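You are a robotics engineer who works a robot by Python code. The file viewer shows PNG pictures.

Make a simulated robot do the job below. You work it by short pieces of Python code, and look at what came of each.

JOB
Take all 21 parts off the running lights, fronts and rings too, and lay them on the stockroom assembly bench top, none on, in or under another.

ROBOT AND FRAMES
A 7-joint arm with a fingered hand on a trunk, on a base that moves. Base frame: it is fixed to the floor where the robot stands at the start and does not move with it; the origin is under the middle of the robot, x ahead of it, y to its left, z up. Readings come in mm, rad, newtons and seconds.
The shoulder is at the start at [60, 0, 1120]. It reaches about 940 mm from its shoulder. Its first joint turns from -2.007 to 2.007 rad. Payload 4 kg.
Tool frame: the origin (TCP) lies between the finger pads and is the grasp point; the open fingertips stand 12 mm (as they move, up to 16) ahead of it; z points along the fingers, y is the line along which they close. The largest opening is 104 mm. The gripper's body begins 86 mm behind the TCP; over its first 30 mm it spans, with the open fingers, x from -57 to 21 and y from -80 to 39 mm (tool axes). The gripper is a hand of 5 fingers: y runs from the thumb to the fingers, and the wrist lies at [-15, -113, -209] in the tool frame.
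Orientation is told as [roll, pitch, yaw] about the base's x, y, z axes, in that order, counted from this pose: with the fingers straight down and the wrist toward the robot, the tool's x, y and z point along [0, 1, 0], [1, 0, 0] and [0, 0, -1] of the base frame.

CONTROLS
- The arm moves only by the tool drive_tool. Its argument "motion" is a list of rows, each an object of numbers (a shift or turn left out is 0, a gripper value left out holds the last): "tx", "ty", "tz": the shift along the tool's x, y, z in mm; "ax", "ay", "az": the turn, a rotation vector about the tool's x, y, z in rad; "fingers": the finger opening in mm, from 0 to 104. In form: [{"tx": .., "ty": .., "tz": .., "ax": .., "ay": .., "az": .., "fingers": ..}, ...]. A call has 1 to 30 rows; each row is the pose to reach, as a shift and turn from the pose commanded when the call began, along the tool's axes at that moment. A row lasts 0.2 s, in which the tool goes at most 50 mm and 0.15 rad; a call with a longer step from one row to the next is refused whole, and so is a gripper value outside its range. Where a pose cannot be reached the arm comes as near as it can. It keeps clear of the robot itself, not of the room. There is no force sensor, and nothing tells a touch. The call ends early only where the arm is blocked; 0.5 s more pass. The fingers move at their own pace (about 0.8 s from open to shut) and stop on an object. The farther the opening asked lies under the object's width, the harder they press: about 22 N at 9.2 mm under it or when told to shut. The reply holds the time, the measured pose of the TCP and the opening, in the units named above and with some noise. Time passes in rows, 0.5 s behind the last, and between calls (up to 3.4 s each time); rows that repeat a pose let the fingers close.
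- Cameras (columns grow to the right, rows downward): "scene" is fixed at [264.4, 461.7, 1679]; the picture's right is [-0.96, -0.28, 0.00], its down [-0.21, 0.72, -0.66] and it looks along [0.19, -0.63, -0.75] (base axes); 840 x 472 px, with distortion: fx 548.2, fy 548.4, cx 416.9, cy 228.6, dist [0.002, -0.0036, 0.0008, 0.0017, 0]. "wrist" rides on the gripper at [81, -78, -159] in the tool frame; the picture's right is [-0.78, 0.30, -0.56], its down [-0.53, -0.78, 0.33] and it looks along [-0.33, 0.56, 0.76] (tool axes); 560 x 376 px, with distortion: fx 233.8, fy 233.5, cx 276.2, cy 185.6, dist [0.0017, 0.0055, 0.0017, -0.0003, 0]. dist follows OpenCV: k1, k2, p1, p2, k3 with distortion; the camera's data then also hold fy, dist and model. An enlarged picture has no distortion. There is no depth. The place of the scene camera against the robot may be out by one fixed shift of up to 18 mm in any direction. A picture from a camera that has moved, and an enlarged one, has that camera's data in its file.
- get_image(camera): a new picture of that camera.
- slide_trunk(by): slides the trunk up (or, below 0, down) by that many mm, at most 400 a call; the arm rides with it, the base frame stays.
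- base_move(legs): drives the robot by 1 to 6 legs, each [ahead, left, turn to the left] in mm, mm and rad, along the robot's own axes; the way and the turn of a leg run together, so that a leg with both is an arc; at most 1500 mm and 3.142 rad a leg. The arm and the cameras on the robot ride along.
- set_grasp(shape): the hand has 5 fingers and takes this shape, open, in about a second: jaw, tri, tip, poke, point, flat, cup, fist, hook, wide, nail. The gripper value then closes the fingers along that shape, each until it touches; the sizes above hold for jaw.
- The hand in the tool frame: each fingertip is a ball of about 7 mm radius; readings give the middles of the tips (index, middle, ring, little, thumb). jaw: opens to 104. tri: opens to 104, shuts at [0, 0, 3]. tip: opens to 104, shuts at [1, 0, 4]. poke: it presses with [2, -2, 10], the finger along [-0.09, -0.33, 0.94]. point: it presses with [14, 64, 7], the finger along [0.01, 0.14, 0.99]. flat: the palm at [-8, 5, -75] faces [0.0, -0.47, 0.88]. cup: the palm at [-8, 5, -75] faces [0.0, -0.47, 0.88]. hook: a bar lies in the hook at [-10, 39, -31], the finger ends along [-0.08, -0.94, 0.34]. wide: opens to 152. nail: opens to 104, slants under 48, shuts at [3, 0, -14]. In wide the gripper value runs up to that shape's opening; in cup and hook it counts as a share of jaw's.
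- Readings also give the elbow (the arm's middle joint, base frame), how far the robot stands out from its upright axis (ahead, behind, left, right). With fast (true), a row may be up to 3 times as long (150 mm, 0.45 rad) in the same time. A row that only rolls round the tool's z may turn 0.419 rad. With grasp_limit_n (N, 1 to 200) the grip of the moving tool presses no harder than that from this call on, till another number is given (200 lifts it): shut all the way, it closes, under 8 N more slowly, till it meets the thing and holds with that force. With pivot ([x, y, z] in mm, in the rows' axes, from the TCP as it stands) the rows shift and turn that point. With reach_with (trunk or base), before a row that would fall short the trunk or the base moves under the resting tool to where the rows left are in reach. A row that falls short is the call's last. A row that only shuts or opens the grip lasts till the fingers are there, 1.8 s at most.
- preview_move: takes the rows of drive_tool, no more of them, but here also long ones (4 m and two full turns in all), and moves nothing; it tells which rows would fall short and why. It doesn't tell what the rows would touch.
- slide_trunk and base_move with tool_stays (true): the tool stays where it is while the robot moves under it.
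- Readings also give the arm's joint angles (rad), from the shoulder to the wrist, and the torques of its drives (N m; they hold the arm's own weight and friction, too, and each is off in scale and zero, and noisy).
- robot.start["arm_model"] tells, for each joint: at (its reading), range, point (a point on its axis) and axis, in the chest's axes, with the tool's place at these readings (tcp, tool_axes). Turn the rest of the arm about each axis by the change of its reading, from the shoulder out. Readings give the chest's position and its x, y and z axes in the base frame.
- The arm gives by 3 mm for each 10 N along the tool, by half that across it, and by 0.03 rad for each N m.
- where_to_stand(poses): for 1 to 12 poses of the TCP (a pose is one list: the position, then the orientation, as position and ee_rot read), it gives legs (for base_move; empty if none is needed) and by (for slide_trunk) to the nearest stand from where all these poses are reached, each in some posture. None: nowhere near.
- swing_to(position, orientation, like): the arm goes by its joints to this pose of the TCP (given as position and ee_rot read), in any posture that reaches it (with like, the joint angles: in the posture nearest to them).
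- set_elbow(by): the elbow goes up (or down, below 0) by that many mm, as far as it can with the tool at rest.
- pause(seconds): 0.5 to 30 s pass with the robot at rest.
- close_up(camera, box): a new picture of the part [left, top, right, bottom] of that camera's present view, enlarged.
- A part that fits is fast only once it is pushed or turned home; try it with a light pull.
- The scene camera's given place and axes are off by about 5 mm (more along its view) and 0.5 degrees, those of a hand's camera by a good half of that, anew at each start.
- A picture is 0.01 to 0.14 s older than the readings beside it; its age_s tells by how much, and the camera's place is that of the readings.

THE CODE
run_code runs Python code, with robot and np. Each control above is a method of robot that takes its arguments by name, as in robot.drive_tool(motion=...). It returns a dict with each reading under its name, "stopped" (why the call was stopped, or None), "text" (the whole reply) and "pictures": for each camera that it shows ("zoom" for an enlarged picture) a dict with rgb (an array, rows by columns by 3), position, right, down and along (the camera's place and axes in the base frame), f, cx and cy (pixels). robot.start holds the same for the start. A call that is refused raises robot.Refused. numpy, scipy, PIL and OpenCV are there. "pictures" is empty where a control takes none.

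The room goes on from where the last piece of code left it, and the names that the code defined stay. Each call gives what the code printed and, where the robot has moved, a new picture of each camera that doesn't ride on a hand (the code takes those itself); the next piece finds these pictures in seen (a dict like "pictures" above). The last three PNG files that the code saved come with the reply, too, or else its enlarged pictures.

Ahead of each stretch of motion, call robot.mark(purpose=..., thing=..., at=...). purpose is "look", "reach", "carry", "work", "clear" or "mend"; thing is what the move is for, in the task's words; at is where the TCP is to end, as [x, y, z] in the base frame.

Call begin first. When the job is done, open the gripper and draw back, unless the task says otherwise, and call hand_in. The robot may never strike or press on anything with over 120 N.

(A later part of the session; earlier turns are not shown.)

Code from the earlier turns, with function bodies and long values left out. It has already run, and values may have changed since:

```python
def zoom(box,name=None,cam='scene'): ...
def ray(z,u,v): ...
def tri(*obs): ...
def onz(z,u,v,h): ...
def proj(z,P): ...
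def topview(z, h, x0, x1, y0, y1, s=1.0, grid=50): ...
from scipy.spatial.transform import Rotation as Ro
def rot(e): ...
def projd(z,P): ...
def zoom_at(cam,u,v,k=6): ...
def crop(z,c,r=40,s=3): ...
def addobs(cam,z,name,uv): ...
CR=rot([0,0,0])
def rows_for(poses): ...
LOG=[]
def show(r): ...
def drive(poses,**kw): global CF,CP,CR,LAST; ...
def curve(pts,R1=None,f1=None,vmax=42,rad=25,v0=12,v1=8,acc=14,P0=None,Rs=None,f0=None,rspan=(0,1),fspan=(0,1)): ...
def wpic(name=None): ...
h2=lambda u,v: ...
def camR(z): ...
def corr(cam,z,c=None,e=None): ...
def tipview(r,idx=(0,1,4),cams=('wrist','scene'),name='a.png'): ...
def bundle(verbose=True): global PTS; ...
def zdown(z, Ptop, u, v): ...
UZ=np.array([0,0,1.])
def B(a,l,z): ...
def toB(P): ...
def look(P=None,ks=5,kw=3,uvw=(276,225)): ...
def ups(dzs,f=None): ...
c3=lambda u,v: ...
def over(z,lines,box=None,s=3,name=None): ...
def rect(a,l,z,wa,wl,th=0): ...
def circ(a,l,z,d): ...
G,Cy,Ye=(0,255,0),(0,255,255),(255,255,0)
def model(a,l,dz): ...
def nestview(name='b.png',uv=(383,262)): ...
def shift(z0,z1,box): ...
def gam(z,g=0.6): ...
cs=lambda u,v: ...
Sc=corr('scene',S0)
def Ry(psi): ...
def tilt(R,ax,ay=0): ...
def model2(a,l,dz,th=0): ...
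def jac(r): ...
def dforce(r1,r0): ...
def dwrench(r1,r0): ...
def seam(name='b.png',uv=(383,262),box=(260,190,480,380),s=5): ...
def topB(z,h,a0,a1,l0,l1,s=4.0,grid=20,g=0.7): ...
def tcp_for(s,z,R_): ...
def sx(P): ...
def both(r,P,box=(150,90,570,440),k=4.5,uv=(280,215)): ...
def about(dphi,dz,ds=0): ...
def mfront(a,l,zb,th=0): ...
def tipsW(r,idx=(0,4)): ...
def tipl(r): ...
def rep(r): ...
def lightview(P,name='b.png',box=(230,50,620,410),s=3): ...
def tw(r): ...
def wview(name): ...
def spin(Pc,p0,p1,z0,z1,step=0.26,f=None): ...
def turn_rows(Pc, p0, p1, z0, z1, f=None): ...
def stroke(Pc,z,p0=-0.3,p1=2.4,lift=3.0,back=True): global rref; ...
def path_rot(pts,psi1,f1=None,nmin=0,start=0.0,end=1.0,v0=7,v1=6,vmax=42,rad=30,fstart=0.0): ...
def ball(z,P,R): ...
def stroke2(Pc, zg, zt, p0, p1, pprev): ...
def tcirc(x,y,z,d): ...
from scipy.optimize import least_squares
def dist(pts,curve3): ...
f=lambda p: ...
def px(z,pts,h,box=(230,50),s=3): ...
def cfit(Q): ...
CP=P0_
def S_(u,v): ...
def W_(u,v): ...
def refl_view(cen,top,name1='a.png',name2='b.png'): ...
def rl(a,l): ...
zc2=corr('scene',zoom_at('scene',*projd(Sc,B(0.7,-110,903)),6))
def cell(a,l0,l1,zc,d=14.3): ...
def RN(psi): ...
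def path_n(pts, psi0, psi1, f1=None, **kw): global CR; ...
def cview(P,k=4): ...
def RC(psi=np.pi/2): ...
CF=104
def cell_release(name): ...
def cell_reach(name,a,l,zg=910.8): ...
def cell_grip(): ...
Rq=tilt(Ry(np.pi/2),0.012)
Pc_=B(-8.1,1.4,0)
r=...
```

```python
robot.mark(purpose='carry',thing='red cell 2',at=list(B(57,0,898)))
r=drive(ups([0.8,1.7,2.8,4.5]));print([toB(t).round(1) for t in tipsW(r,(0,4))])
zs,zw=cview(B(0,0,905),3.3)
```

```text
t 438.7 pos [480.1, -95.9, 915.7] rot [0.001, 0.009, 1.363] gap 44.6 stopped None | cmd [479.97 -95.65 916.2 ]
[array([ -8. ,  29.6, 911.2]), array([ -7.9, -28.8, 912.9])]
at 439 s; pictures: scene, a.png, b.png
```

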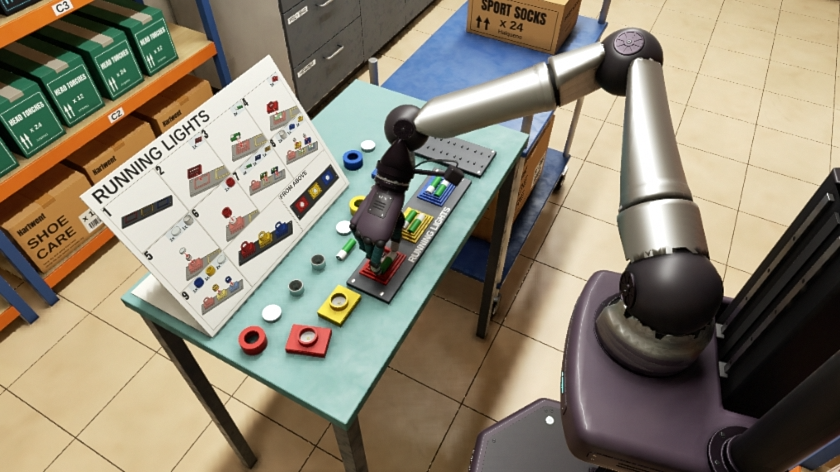

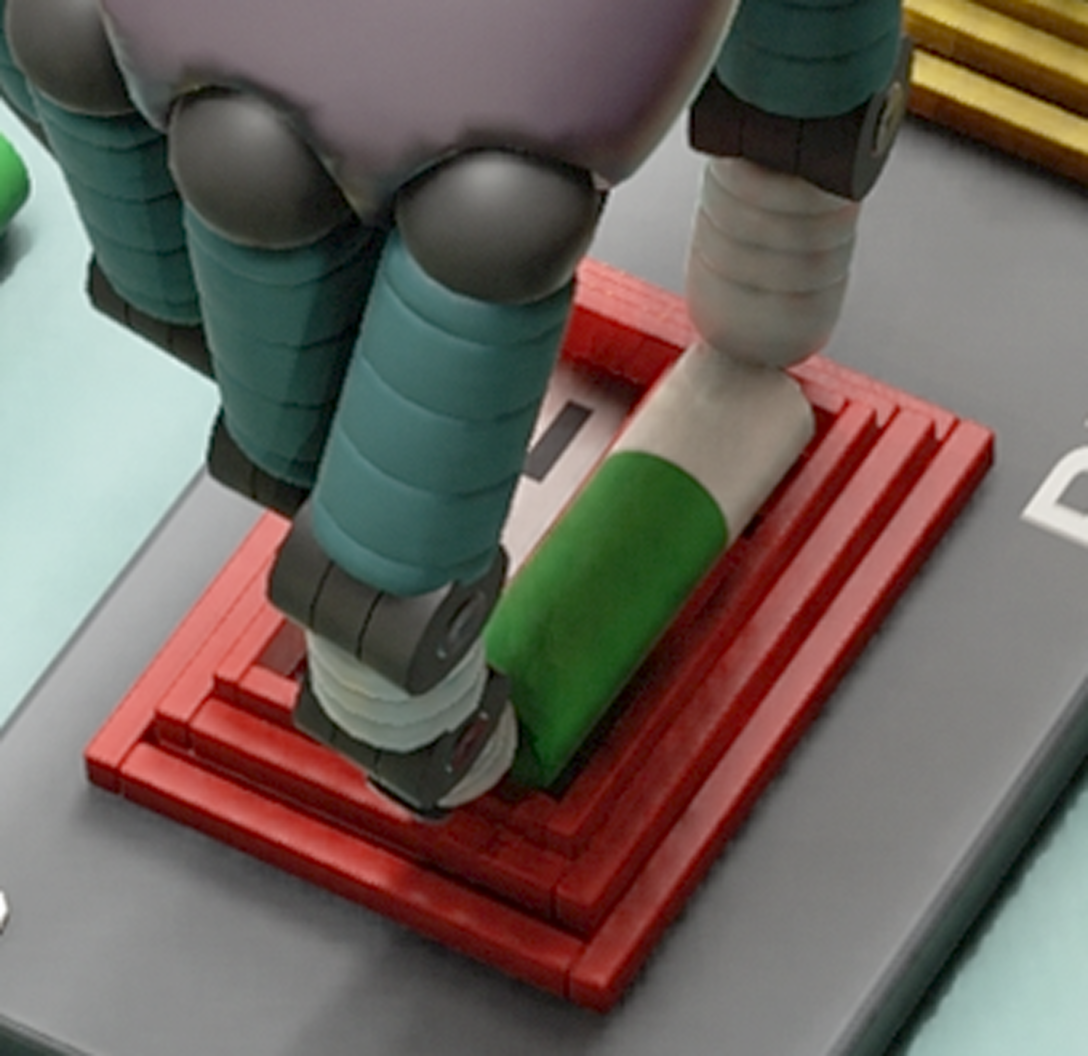

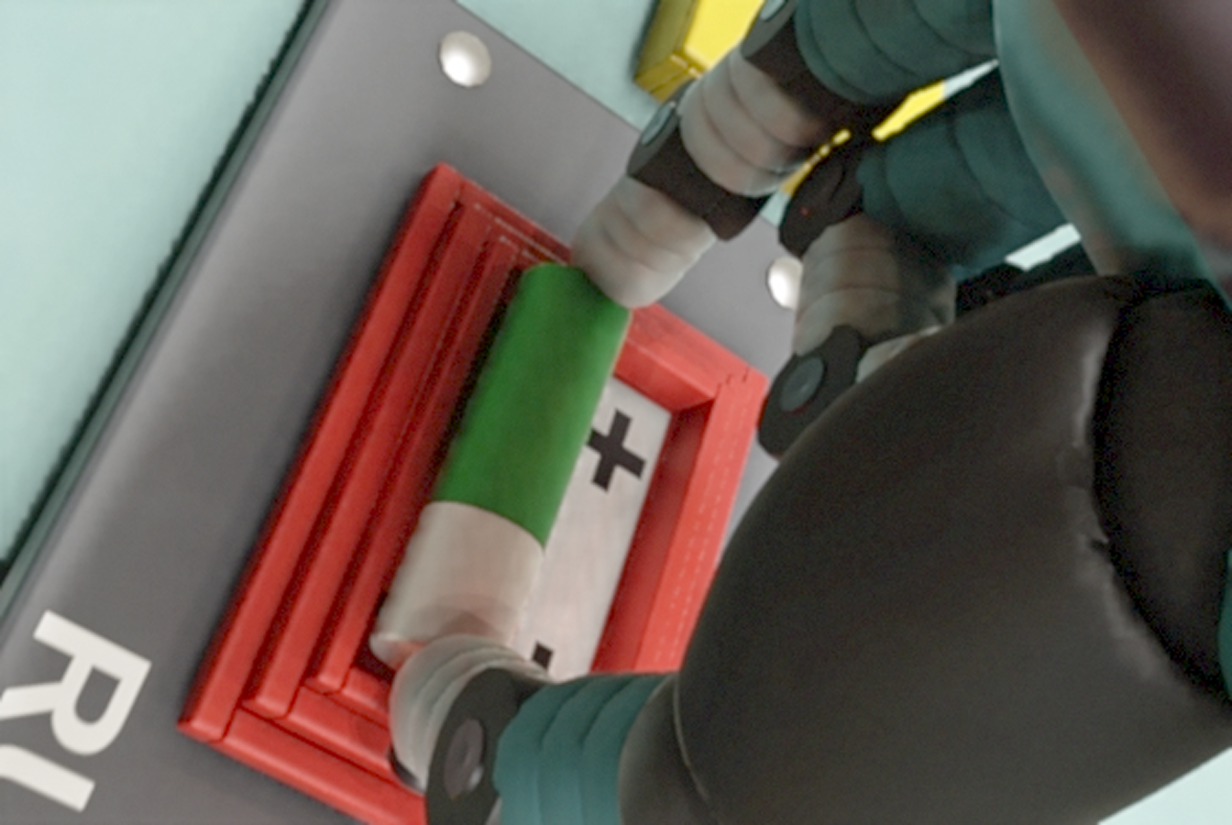

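```python
Pt=B(57,0,0)
r=drive(curve([Pc_+UZ*928,Pt+UZ*925,Pt+UZ*897.8],rad=14,v0=5,v1=3,vmax=22));print(toB(r['position']))
def bay(l0,a0=0.4): return [(rect(a0,l0,903.3,39.5,57.3),G),(rect(a0,l0,896.3,57,75),G)]+cell(a0+9.1,l0+24.2,l0-24.9,902)+cell(a0-8.9,l0+24.9,l0-24.2,902)
over(gam(zc2),bay(-110),(280,130,560,380),4.3,'a.png')
zc3=corr('scene',zoom_at('scene',*projd(Sc,B(0.7,-220.3,903)),6))
over(gam(zc3),bay(-220.3),(280,130,560,380),4.3,'b.png')
zw=corr('wrist',zoom_at('wrist',280,222,3.3));over(gam(zw,0.5),[],None,2,'c.png')
```

```text
t 440.3 pos [544.2, -111.0, 898.0] rot [0.001, 0.009, 1.363] gap 44.6 stopped None | cmd [ 543.36 -110.5   897.8 ]
[ 57.92  -0.31 898.  ]
at 440 s; pictures: scene, a.png, b.png, c.png
```

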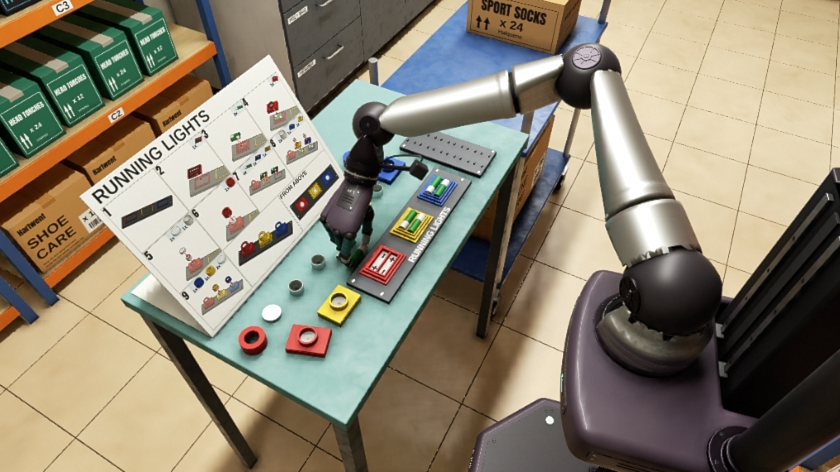

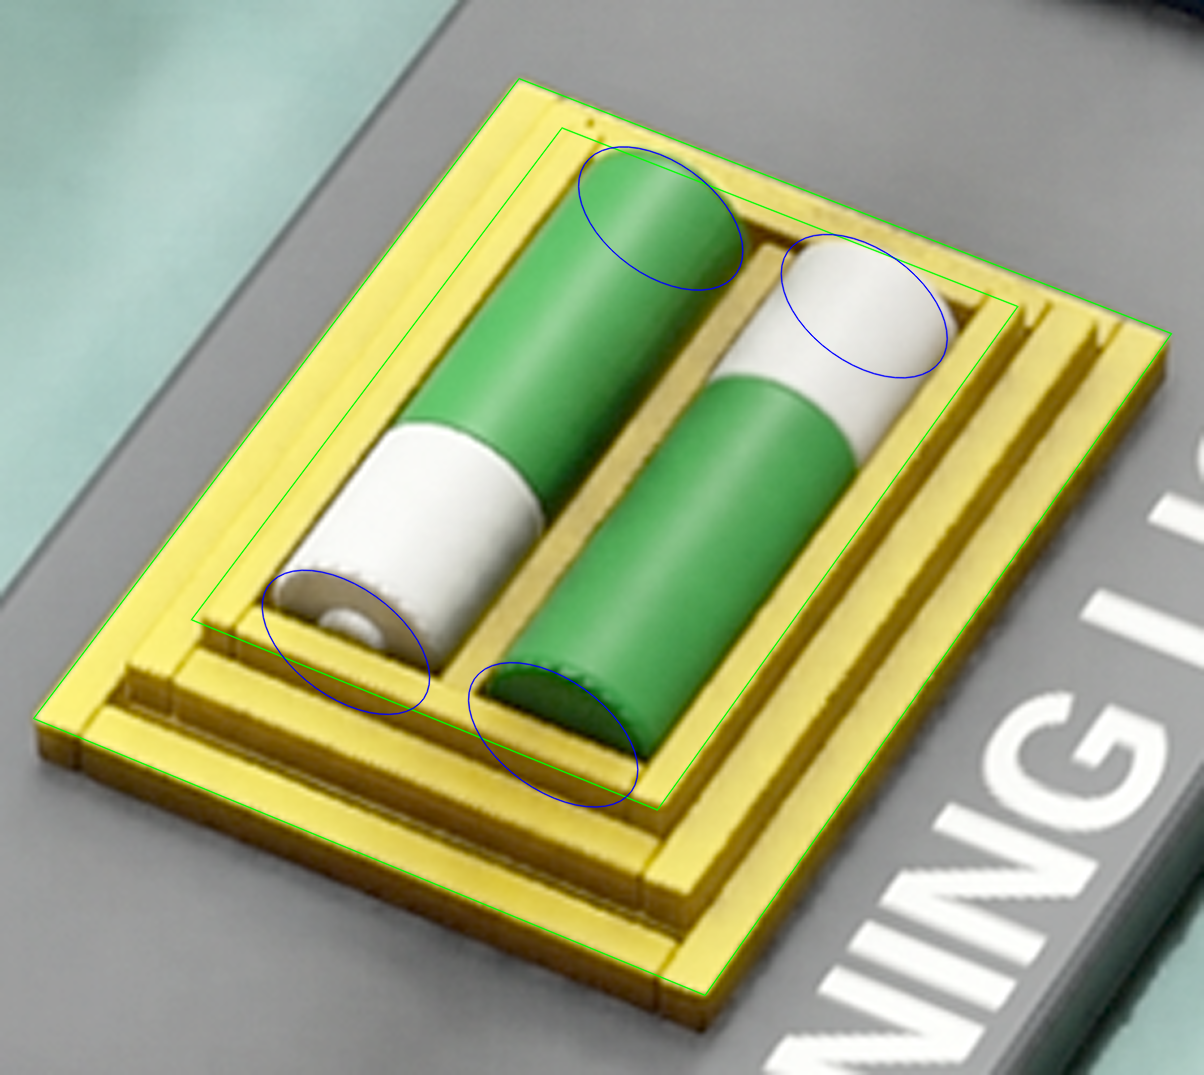

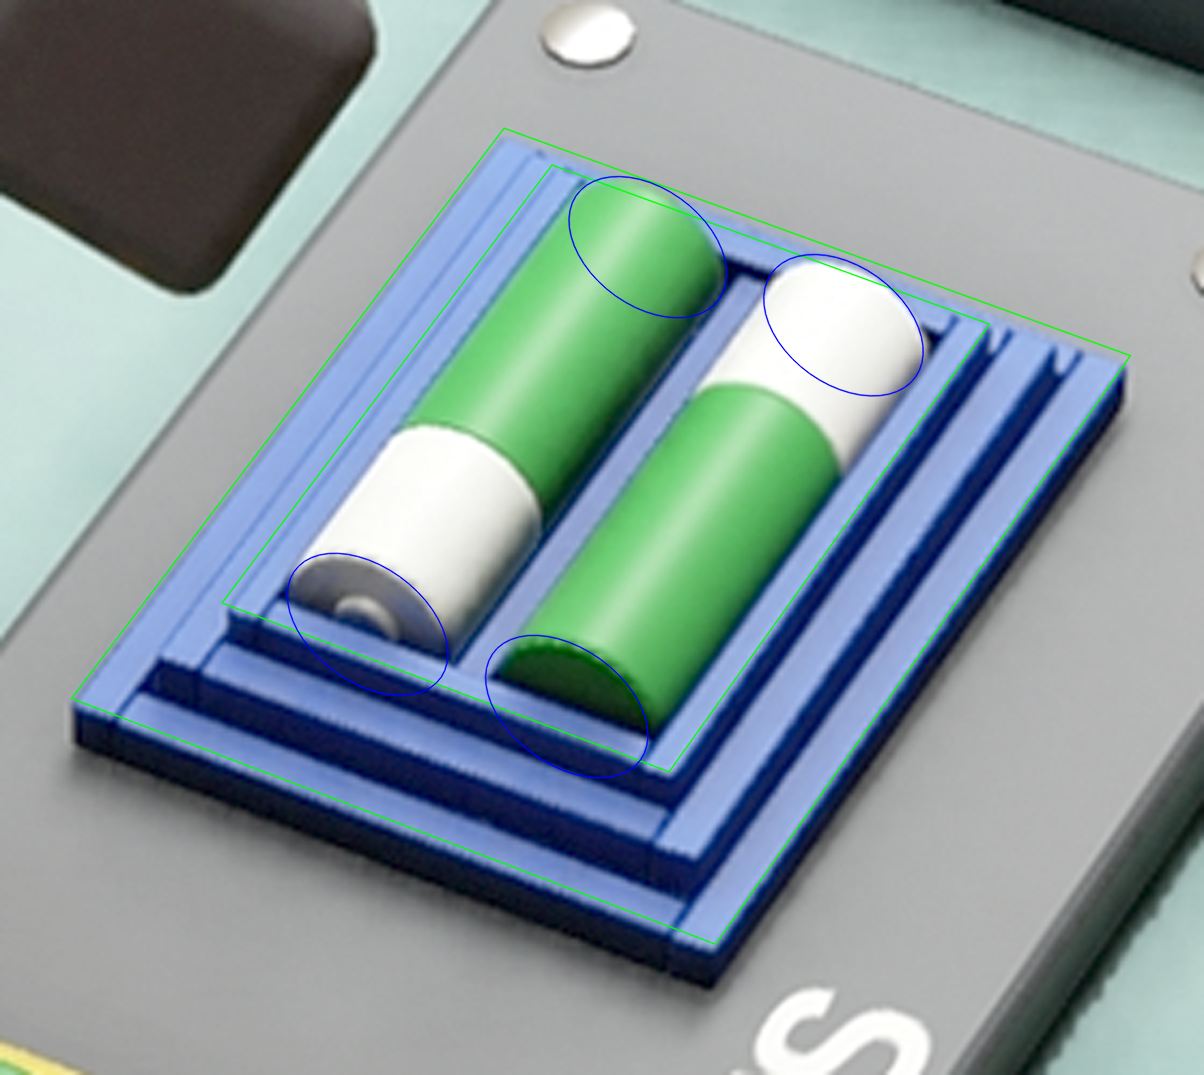

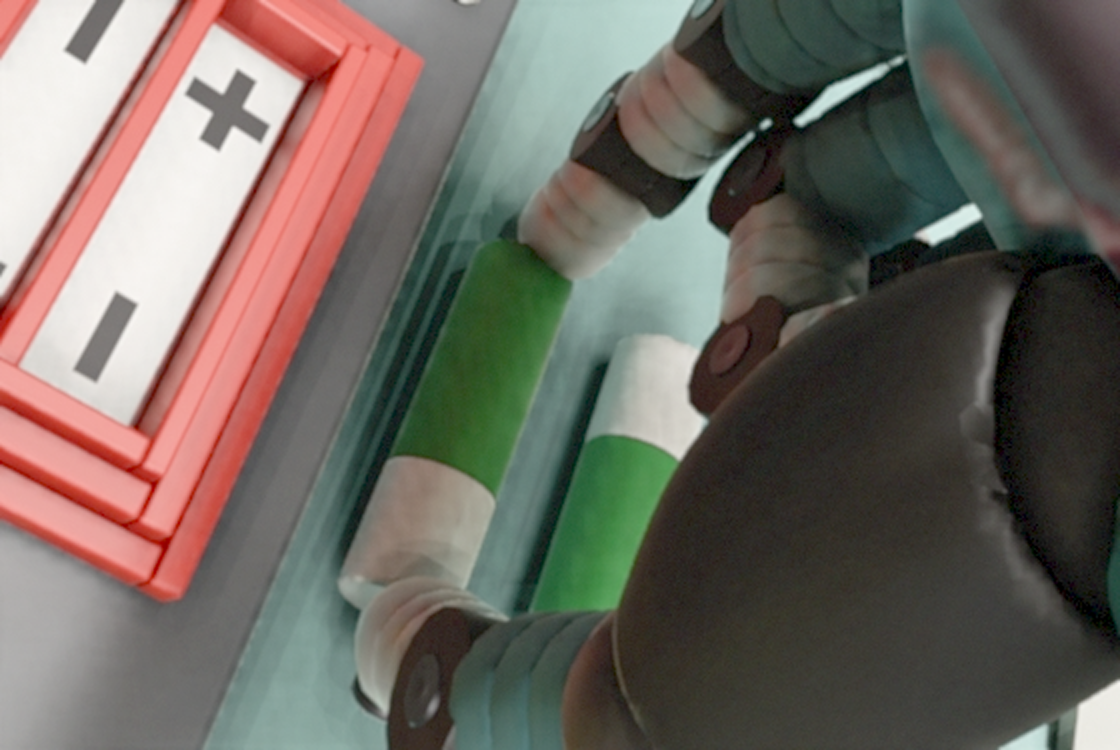

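```python
def cell_take(name,a,l,z,tl,F):
    global Rq
    Rq=tilt(Ry(np.pi/2),tl);Pc=B(a,l,0)
    robot.mark(purpose='reach',thing=name,at=list(Pc+UZ*z))
    rows=curve([np.array([CP[0],CP[1],932.]),Pc+UZ*933,Pc+UZ*z],Rq,None,rad=18,v0=8,v1=3,rspan=(0.1,0.8))
    r=drive(rows+[(Pc+UZ*z,Rq,0)]*3,grasp_limit_n=F)
    print(toB(r['position']).round(1),[toB(t).round(1) for t in tipsW(r,(0,4))]);return Pc,r
cell_release('red cell 2')
Pc_,r=cell_take('yellow cell 1',9.3,-109.2,911.3,-0.01,3)
zs,zw=cview(B(0,-110,905),3.3)
```

```text
t 441.8 pos [543.3, -110.3, 897.5] rot [0.001, 0.009, 1.363] gap 55.4 stopped None | cmd [ 543.36 -110.5   897.  ]
t 445.3 pos [472.6, -207.5, 913.0] rot [0.0, -0.01, 1.361] gap 43.5 stopped None | cmd [ 474.08 -207.46  911.3 ]
[   7.9 -109.5  913. ] [array([  7.9, -82.6, 908.8]), array([   7.5, -142.7,  909.8])]
at 445 s; pictures: scene, a.png, b.png
```

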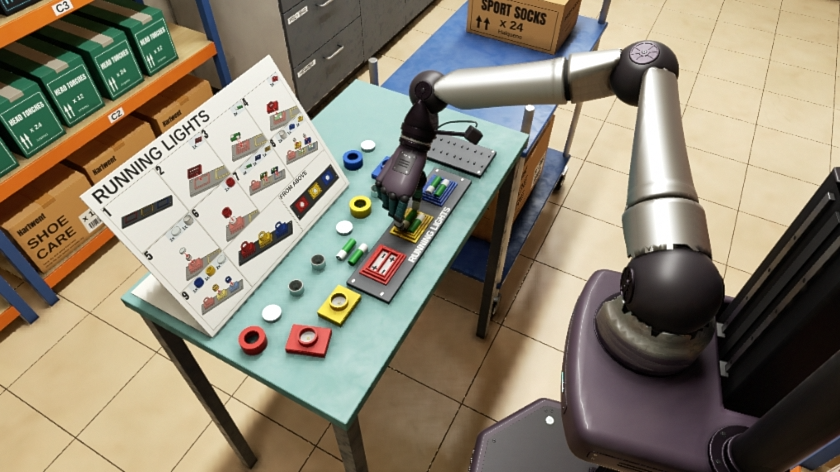

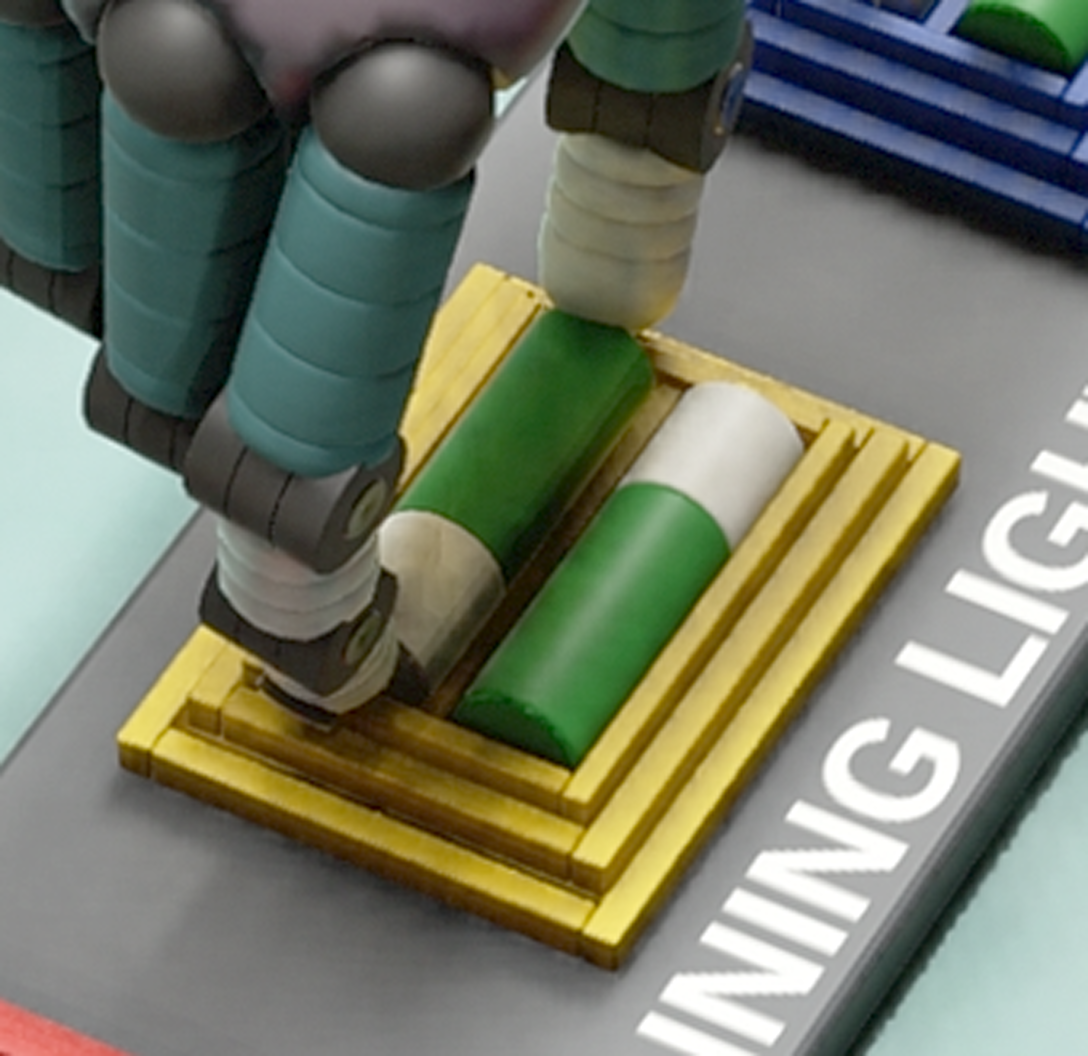

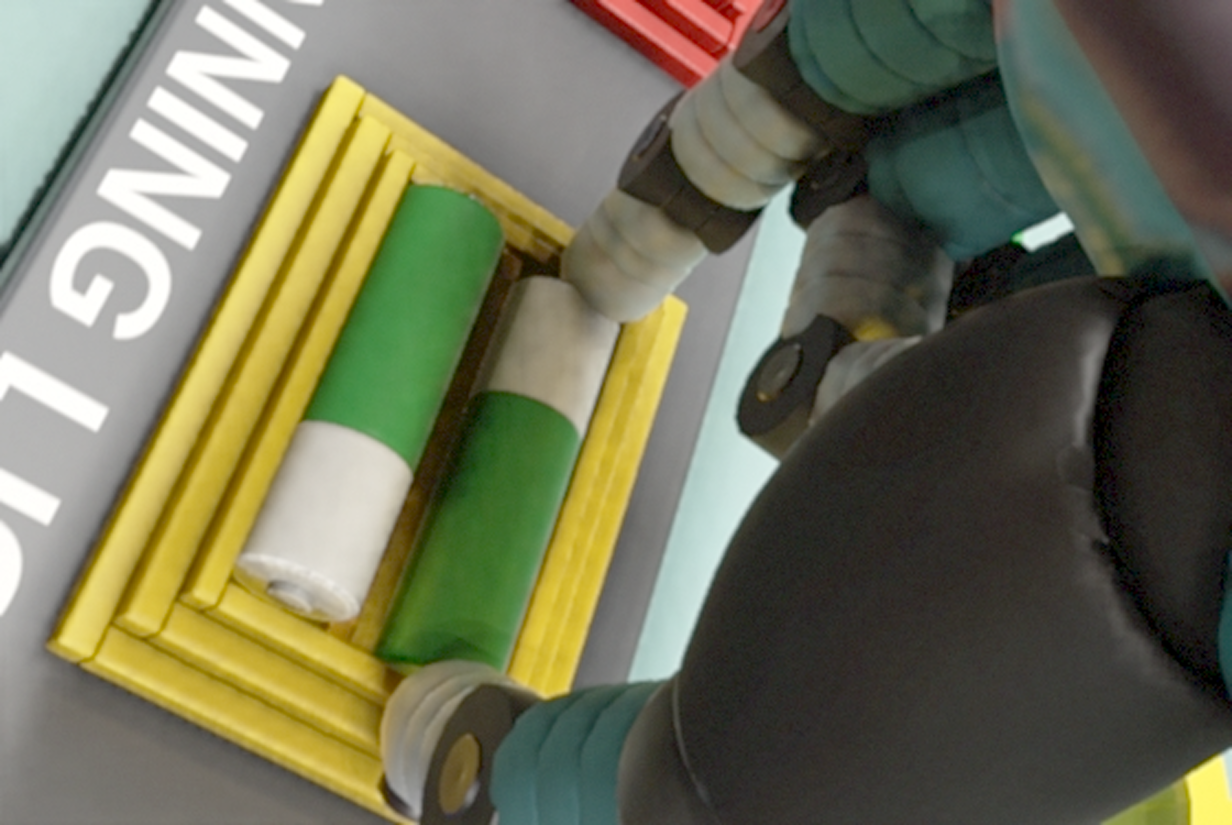

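```python
robot.mark(purpose='carry',thing='yellow cell 1',at=list(B(80,-110,898)))
r=drive(ups([0.8,1.7,2.8,4.2]));print(toB(r['position']).round(1),[toB(t).round(1) for t in tipsW(r,(0,4))])
zs,zw=cview(B(0,-110,905),3.3)
```

```text
t 446.4 pos [474.3, -208.1, 914.2] rot [0.0, -0.008, 1.361] gap 43.4 stopped None | cmd [ 474.08 -207.46  915.5 ]
[   9.6 -109.8  914.2] [array([  9.7, -82.8, 909.9]), array([   9.3, -143. ,  911. ])]
at 447 s; pictures: scene, a.png, b.png
```

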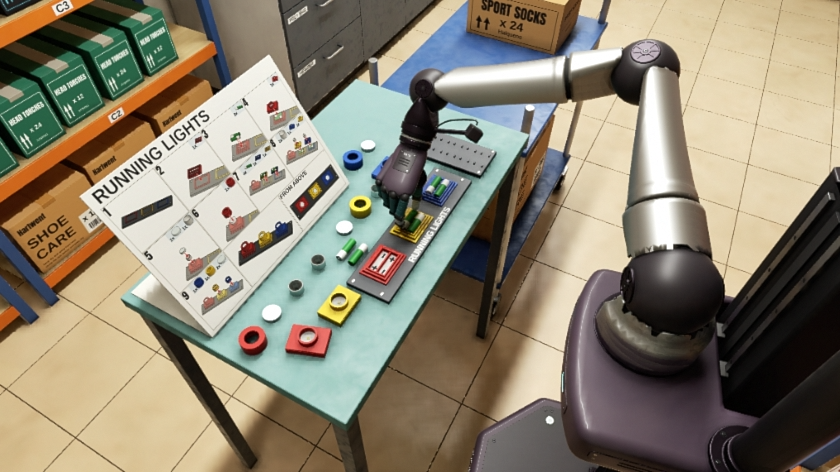

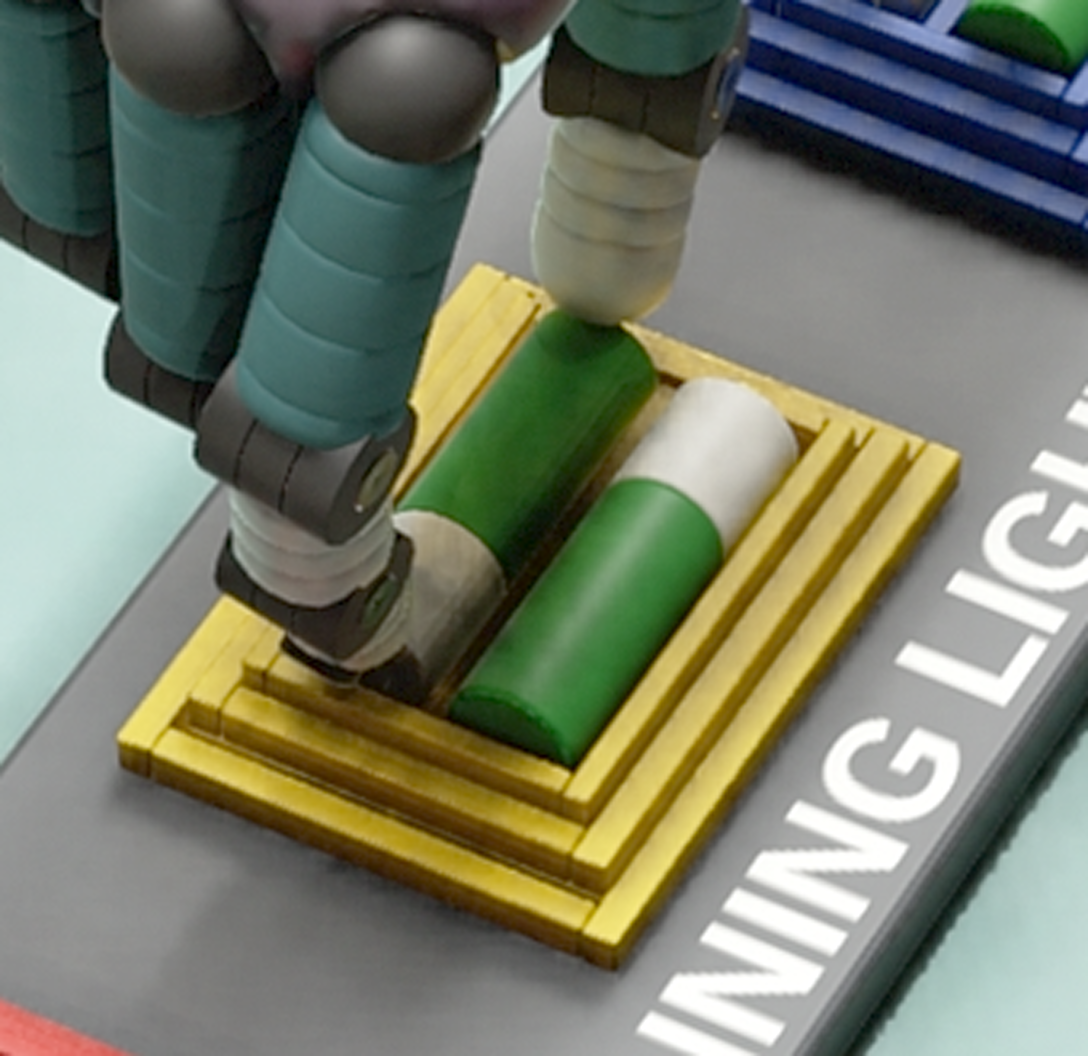

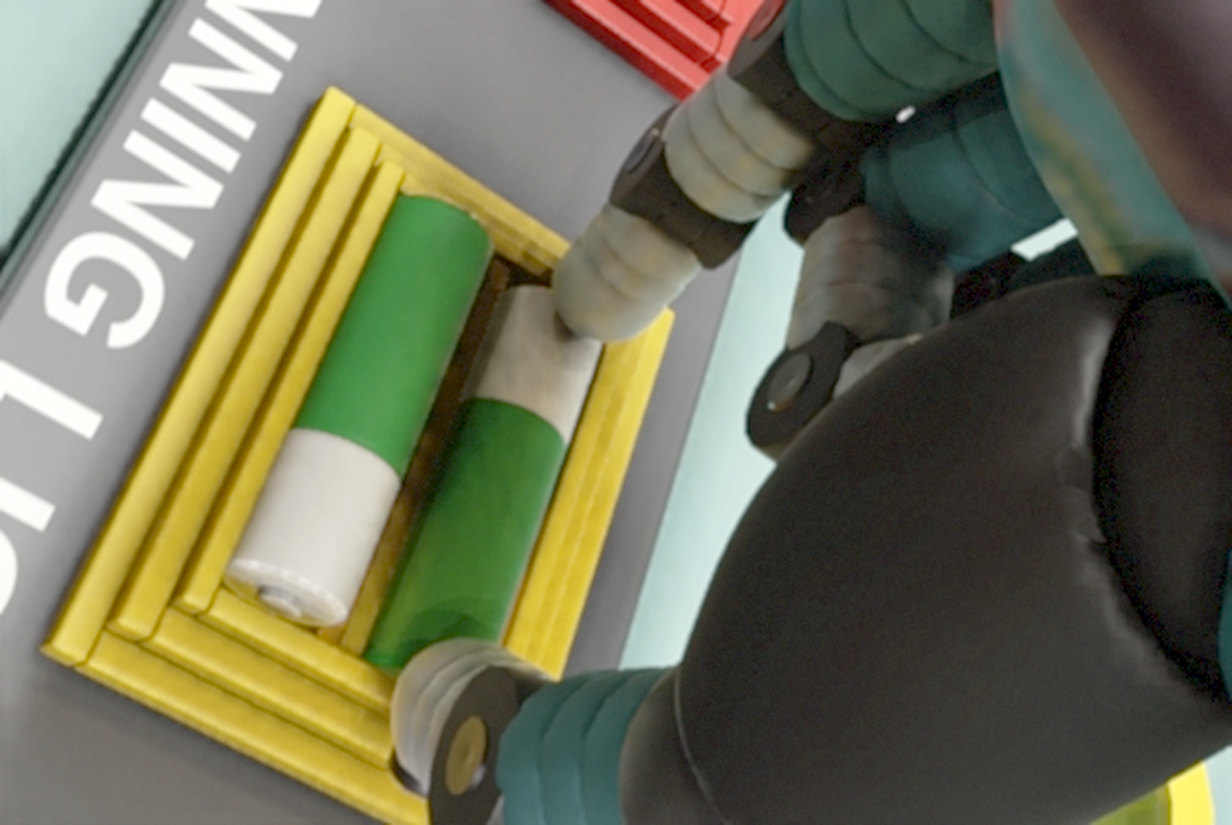

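```python
Rm=rot(LAST['ee_rot'])
# wrist zoom camera in the tool frame (averaged over several stills)
acc=[]
for i in range(6):
    q=corr('wrist',zoom_at('wrist',280,222,3.3));acc.append(np.r_[q['position'],q['right'],q['down'],q['along']])
acc=np.array(acc);print(acc.std(0)[:3],q['f'],q['cx'],q['cy'],q['rgb'].shape)
m=acc.mean(0)
WT=dict(position=Rm.T@(m[:3]-np.array(LAST['position'])),right=Rm.T@m[3:6],down=Rm.T@m[6:9],along=Rm.T@m[9:12],f=q['f'],cx=q['cx'],cy=q['cy'])
print(WT)
def pnp(pts,tl):
    R=tilt(Ry(np.pi/2),tl)
    M=[B(0.4-28.5,37.5,896.3),B(0.4-28.5,-37.5,896.3),B(0.4+28.5,37.5,896.3)]
    def f(p):
        P=B(*p);return np.concatenate([proj(WT,R.T@(X-P))-((np.array(u)+.5)/2.2-.5) for X,u in zip(M,pts)])
    o=least_squares(f,[9,0,912]);return o.x.round(2),np.abs(o.fun).max().round(2)
for n,p,tl in [('8N',[(338,68),(45,635),(683,297)],-0.003),('R1 ok',[(340,72),(50,637),(685,297)],-0.025),('Y1',[(343,75),(48,648),(688,305)],-0.01),('Y1 lifted',[(332,86),(42,650),(675,313)],-0.01),('R2a',[(455,152),(196,717),(790,385)],-0.025),('R2b',[(457,153),(200,717),(790,385)],-0.025),('R2 ok',[(462,152),(198,718),(795,385)],0.012)]:
    print(n,pnp(p,tl))
```

```text
[0. 0. 0.] 770.0 267.2 68.0 (375, 560, 3)
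{'position': array([  79.78,  -79.14, -158.73]), 'right': array([-0.78,  0.29, -0.56]), 'down': array([-0.53, -0.78,  0.33]), 'along': array([-0.34,  0.55,  0.76]), 'f': 770.0, 'cx': 267.2, 'cy': 68.0}
8N (array([ 11.21,   1.84, 910.41]), np.float64(1.83))
R1 ok (array([ 11.07,   1.95, 909.26]), np.float64(2.27))
Y1 (array([ 10.7 ,   3.09, 908.99]), np.float64(2.47))
Y1 lifted (array([ 10.21,   2.66, 912.91]), np.float64(1.85))
R2a (array([ -6.55,   3.43, 908.39]), np.float64(5.49))
R2b (array([ -7.03,   3.09, 908.88]), np.float64(5.23))
R2 ok (array([ -7.68,   3.19, 909.93]), np.float64(5.46))
at 447 s; pictures: 670_zoom.png, 671_zoom.png, 672_zoom.png
```

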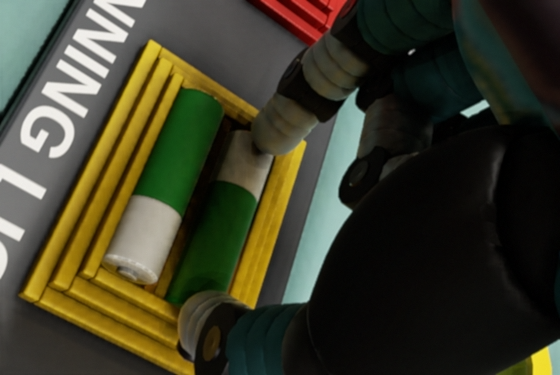

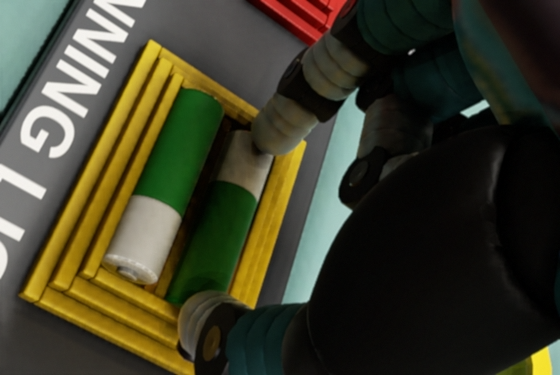

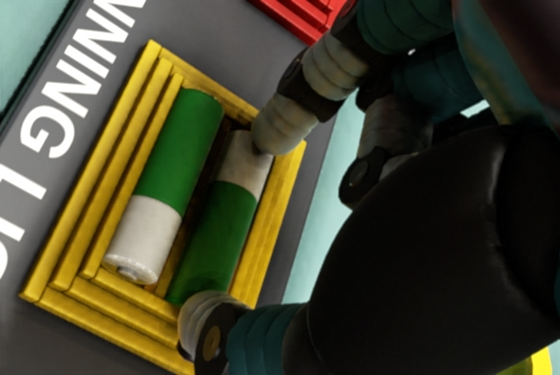

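```python
print(toB(CP),CF)
```

```text
[   9.3 -109.2  915.5] 0
at 447 s; pictures: none, as the robot has not moved
```

```python
zs,zw=cview(B(5,-110,905),3.3)
print(zs['rd'])
```

```text
{'position': None, 'ee_rot': None, 'fingertips': None}
at 447 s; pictures: a.png, b.png
```

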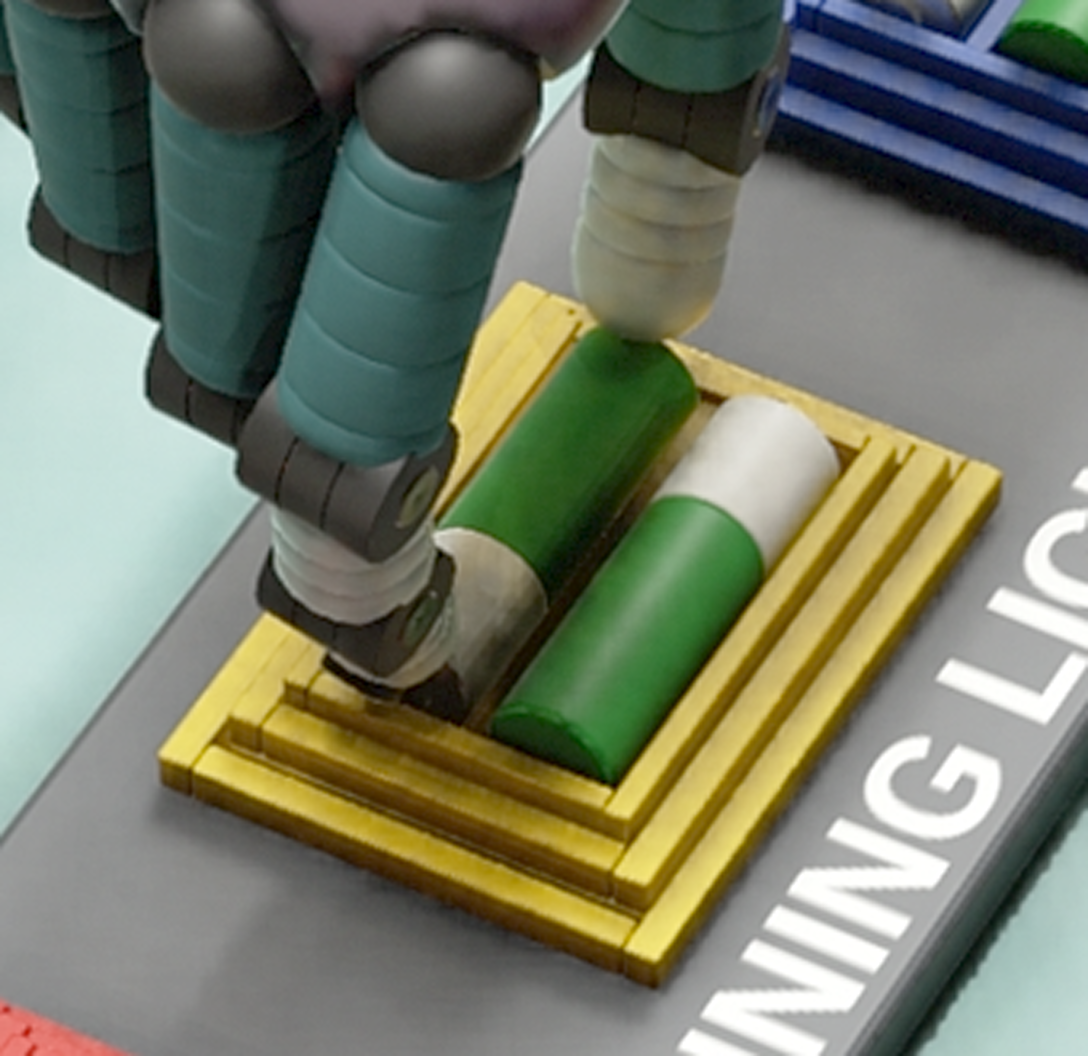

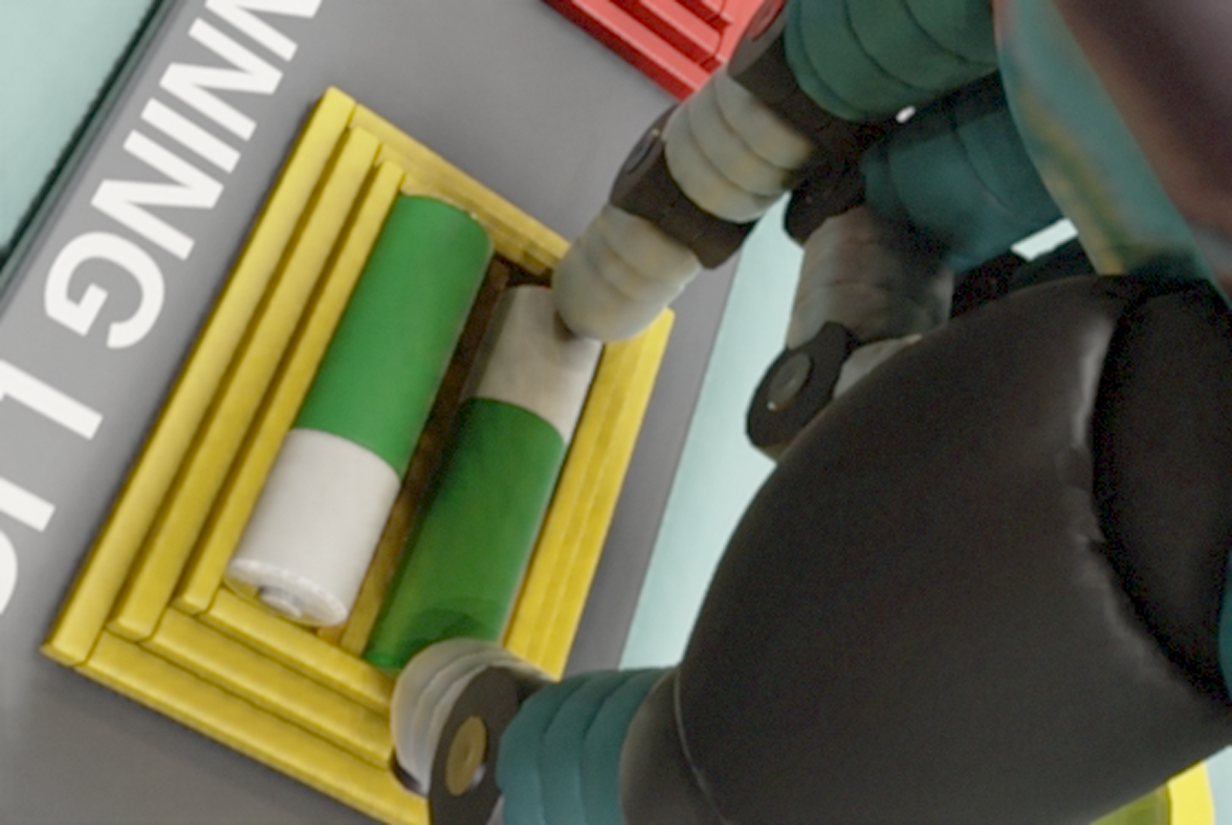

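```python
print(LOG[-1][2].keys())
for i,(cp,cr,r) in list(enumerate(LOG))[-42:]:
    t=Ro.from_matrix(Ry(np.pi/2).T@cr).as_rotvec()
    tp=[toB(x).round(1) for x in tipsW(r,(0,4))]
    print(i,round(r.get('time',0),1),'cmd',toB(cp).round(1),'tl',round(t[0],3),'meas',toB(r['position']).round(1),'op',r.get('opening',r.get('fingers')),'I',tp[0],'T',tp[1])
```

```text
dict_keys(['stopped', 'text', 't', 'position', 'ee_rot', 'finger_gap', 'shape', 'fingertips', 'joint angles', 'joint torques', 'elbow', "joints allow a turn about the tool's z of", 'trunk travel left (down, up)', 'robot x, y, heading', 'stands out', 'chest position', 'chest axes'])
149 0 cmd [ 112.  -163.   888.8] tl -0.041 meas [ 112.8 -162.8  889.9] op None I [ 127.5 -158.3  903.9] T [  92.8 -162.9  902.9]
150 0 cmd [ 112.  -163.   888.2] tl -0.041 meas [ 111.9 -162.6  888.6] op None I [ 135.  -157.5  903.7] T [  84.8 -163.4  901.9]
151 0 cmd [ 25.2 109.1 902.6] tl -0.045 meas [ 25.8 109.6 903. ] op None I [ 45.2 123.3 918.1] T [  1.1  98.4 916.4]
152 0 cmd [ 25.2 109.1 902.6] tl -0.045 meas [ 25.5 110.1 903.8] op None I [ 37.8 120.3 917.5] T [  6.4 102.9 918. ]
153 0 cmd [ 25.2 109.1 923.6] tl -0.045 meas [ 25.4 109.3 924.7] op None I [ 37.7 119.7 938.5] T [  6.7 102.7 938.6]
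154 0 cmd [112.   50.  888.5] tl -0.045 meas [111.7  49.7 889.2] op None I [124.  60. 903.] T [ 92.4  42.4 903.4]
155 0 cmd [112.   50.  888.5] tl -0.045 meas [111.5  49.8 889.3] op None I [132.1  63.5 903.7] T [ 87.1  38.2 903.4]
156 0 cmd [ 31.4 192.6 902.6] tl -0.046 meas [ 30.9 192.8 903.5] op None I [ 50.1 208.5 917.9] T [  7.9 178.9 917.7]
157 0 cmd [ 31.4 192.6 902.6] tl -0.046 meas [ 30.9 192.7 904. ] op None I [ 42.4 203.6 917.2] T [ 12.8 184.1 917.4]
158 0 cmd [ 31.4 192.6 923.6] tl -0.046 meas [ 32.2 193.1 924.2] op None I [ 43.7 204.  937.4] T [ 14.1 184.5 937.6]
159 0 cmd [112.  118.  888.5] tl -0.046 meas [111.5 117.4 888.5] op None I [123.  128.4 901.7] T [ 94.9 107.5 902.2]
160 0 cmd [112.  118.  888.5] tl -0.046 meas [111.4 117.5 888. ] op None I [129.1 132.4 902.5] T [ 88.6 103.4 901.9]
161 0 cmd [ 10.5  -0.  924. ] tl -0.05 meas [ 10.4   0.6 924.6] op None I [  9.1  32.9 937.3] T [  9.2 -35.  934.7]
162 0 cmd [ 10.    0.5 899.7] tl -0.05 meas [  9.7  -0.4 899.5] op None I [  8.7  30.7 914.1] T [  9.  -33.3 911.5]
163 0 cmd [ 10.    0.5 899.7] tl -0.05 meas [  9.8  -2.4 900.6] op None I [  8.1  18.4 916.8] T [  9.1 -30.3 914.6]
164 0 cmd [ 10.2   0.7 897.8] tl -0.012 meas [ 10.4  -0.5 898.2] op None I [ 10.   29.  911.4] T [  9.5 -34.3 912.4]
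165 0 cmd [ 10.2   1.7 897.8] tl -0.012 meas [  9.2   0.2 899.1] op None I [  7.9  29.9 913.4] T [  8.5 -29.2 913.8]
166 0 cmd [ 10.2   1.7 912.8] tl -0.012 meas [ 11.9   0.6 913.3] op None I [  9.8  19.3 928. ] T [  9.7 -23.7 929.2]
167 0 cmd [ 10.2   1.7 899.3] tl -0.012 meas [ 10.   -4.  901.1] op None I [  7.1  13.6 916.5] T [  8.  -27.  915.3]
168 0 cmd [ 10.2   1.7 899.3] tl -0.012 meas [  9.1   2.2 898.7] op None I [  7.9  34.2 911.1] T [  9.6 -31.7 912.3]
169 0 cmd [ 10.2   0.6 927. ] tl 0.0 meas [ 10.9   0.1 927.5] op None I [  9.7  32.1 939.8] T [  9.7 -32.9 941.2]
170 0 cmd [ 10.2   0.6 912. ] tl 0.0 meas [  9.4   0.4 912.9] op None I [  9.3  37.4 908.6] T [  8.9 -38.4 909.2]
171 0 cmd [ 10.2   0.6 912. ] tl 0.0 meas [  9.5   0.8 913.4] op None I [  9.6  28.4 909.2] T [  9.6 -29.1 910.7]
172 0 cmd [ 10.2   0.6 919. ] tl 0.0 meas [ 10.2   0.9 918. ] op None I [ 10.3  28.6 913.8] T [ 10.3 -28.9 915.3]
173 0 cmd [ 10.2   0.6 911.2] tl 0.0 meas [  9.5   0.8 914.5] op None I [  9.6  29.4 910.6] T [  9.5 -31.8 910.9]
174 0 cmd [ 10.2   3.  917. ] tl 0.0 meas [ 10.8   2.7 916.8] op None I [ 10.7  32.6 912.7] T [ 11.1 -27.8 913.8]
175 0 cmd [  9.9   0.9 910.8] tl -0.025 meas [ 10.3   0.3 911.8] op None I [ 10.7  30.  909. ] T [ 10.2 -31.2 907.7]
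176 0 cmd [  9.9   0.9 915.8] tl -0.025 meas [ 10.2  -0.5 915.5] op None I [ 10.2  27.  912.1] T [ 10.4 -31.5 910.8]
177 0 cmd [ 82.  -0. 898.] tl -0.025 meas [ 82.4  -0.5 899.8] op None I [ 82.3  27.  896.3] T [ 82.7 -31.5 895.2]
178 0 cmd [ 82.   -0.  897.2] tl -0.025 meas [ 82.8  -0.2 896.2] op None I [ 83.1  33.6 892.7] T [ 82.7 -35.5 892.1]
179 0 cmd [ -8.1   1.4 910.8] tl -0.025 meas [ -8.6   0.4 910. ] op None I [ -8.3  34.2 906.5] T [ -8.7 -34.9 905.9]
180 0 cmd [ -8.1   1.4 910.8] tl -0.025 meas [ -7.2   1.  912.3] op None I [ -7.9  31.4 909.3] T [ -6.6 -32.5 908.2]
181 0 cmd [ -8.1   1.4 913. ] tl -0.025 meas [ -8.1   0.9 913.2] op None I [ -8.   30.4 909.4] T [ -7.9 -30.3 908.8]
182 0 cmd [ -8.1   1.4 917.5] tl -0.025 meas [ -8.4   2.2 918.5] op None I [ -8.2  28.8 915.9] T [ -8.5 -25.9 914.2]
183 0 cmd [ -8.1   0.2 911.3] tl -0.025 meas [ -8.7   1.1 912. ] op None I [ -8.3  28.9 908.8] T [ -8.7 -29.4 908.5]
184 0 cmd [ -8.1   0.2 916. ] tl -0.025 meas [ -7.8  -0.  918.1] op None I [ -8.6  26.8 915.1] T [ -9.  -28.1 913.9]
185 0 cmd [ -8.1   1.4 911.7] tl 0.012 meas [ -8.    2.2 912.1] op None I [ -8.2  30.6 907.6] T [ -8.  -27.8 909.3]
186 0 cmd [ -8.1   1.4 916.2] tl 0.012 meas [ -7.9   1.2 915.7] op None I [ -8.   29.6 911.2] T [ -7.9 -28.8 912.9]
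187 0 cmd [ 57.   -0.  897.8] tl 0.012 meas [ 57.9  -0.3 898. ] op None I [ 57.8  28.1 893.5] T [ 57.9 -30.3 895.2]
188 0 cmd [ 57.  -0. 897.] tl 0.012 meas [ 56.9   0.2 897.5] op None I [ 57.4  34.9 893.2] T [ 57.4 -36.3 895.2]
189 0 cmd [   9.3 -109.2  911.3] tl -0.01 meas [   7.9 -109.5  913. ] op None I [  7.9 -82.6 908.8] T [   7.5 -142.7  909.8]
190 0 cmd [   9.3 -109.2  915.5] tl -0.01 meas [   9.6 -109.8  914.2] op None I [  9.7 -82.8 909.9] T [   9.3 -143.   911. ]
at 447 s; pictures: none, as the robot has not moved
```

```python
Rq=tilt(Ry(np.pi/2),-0.025);Pc=B(9.3,-109.7,0)
robot.mark(purpose='mend',thing='yellow light cell 1',at=list(Pc+UZ*911))
r=drive([(Pc+UZ*915.5,Rq,55),(Pc+UZ*914.5,Rq,55),(Pc+UZ*912.3,Rq,55),(Pc+UZ*911,Rq,55)]+[(Pc+UZ*911,Rq,0)]*4,grasp_limit_n=4)
print(toB(r['position']).round(1),[toB(t).round(1) for t in tipsW(r,(0,4))],r['finger_gap'])
zs,zw=cview(B(5,-110,905),3.3)
```

```text
t 449.5 pos [473.4, -207.6, 911.7] rot [-0.003, -0.024, 1.36] gap 43.2 stopped None | cmd [ 473.98 -207.95  911.  ]
[   8.7 -109.5  911.7] [array([  8.7, -82.5, 907.8]), array([   8.3, -142.6,  908. ])] 43.2
at 449 s; pictures: scene, a.png, b.png
```

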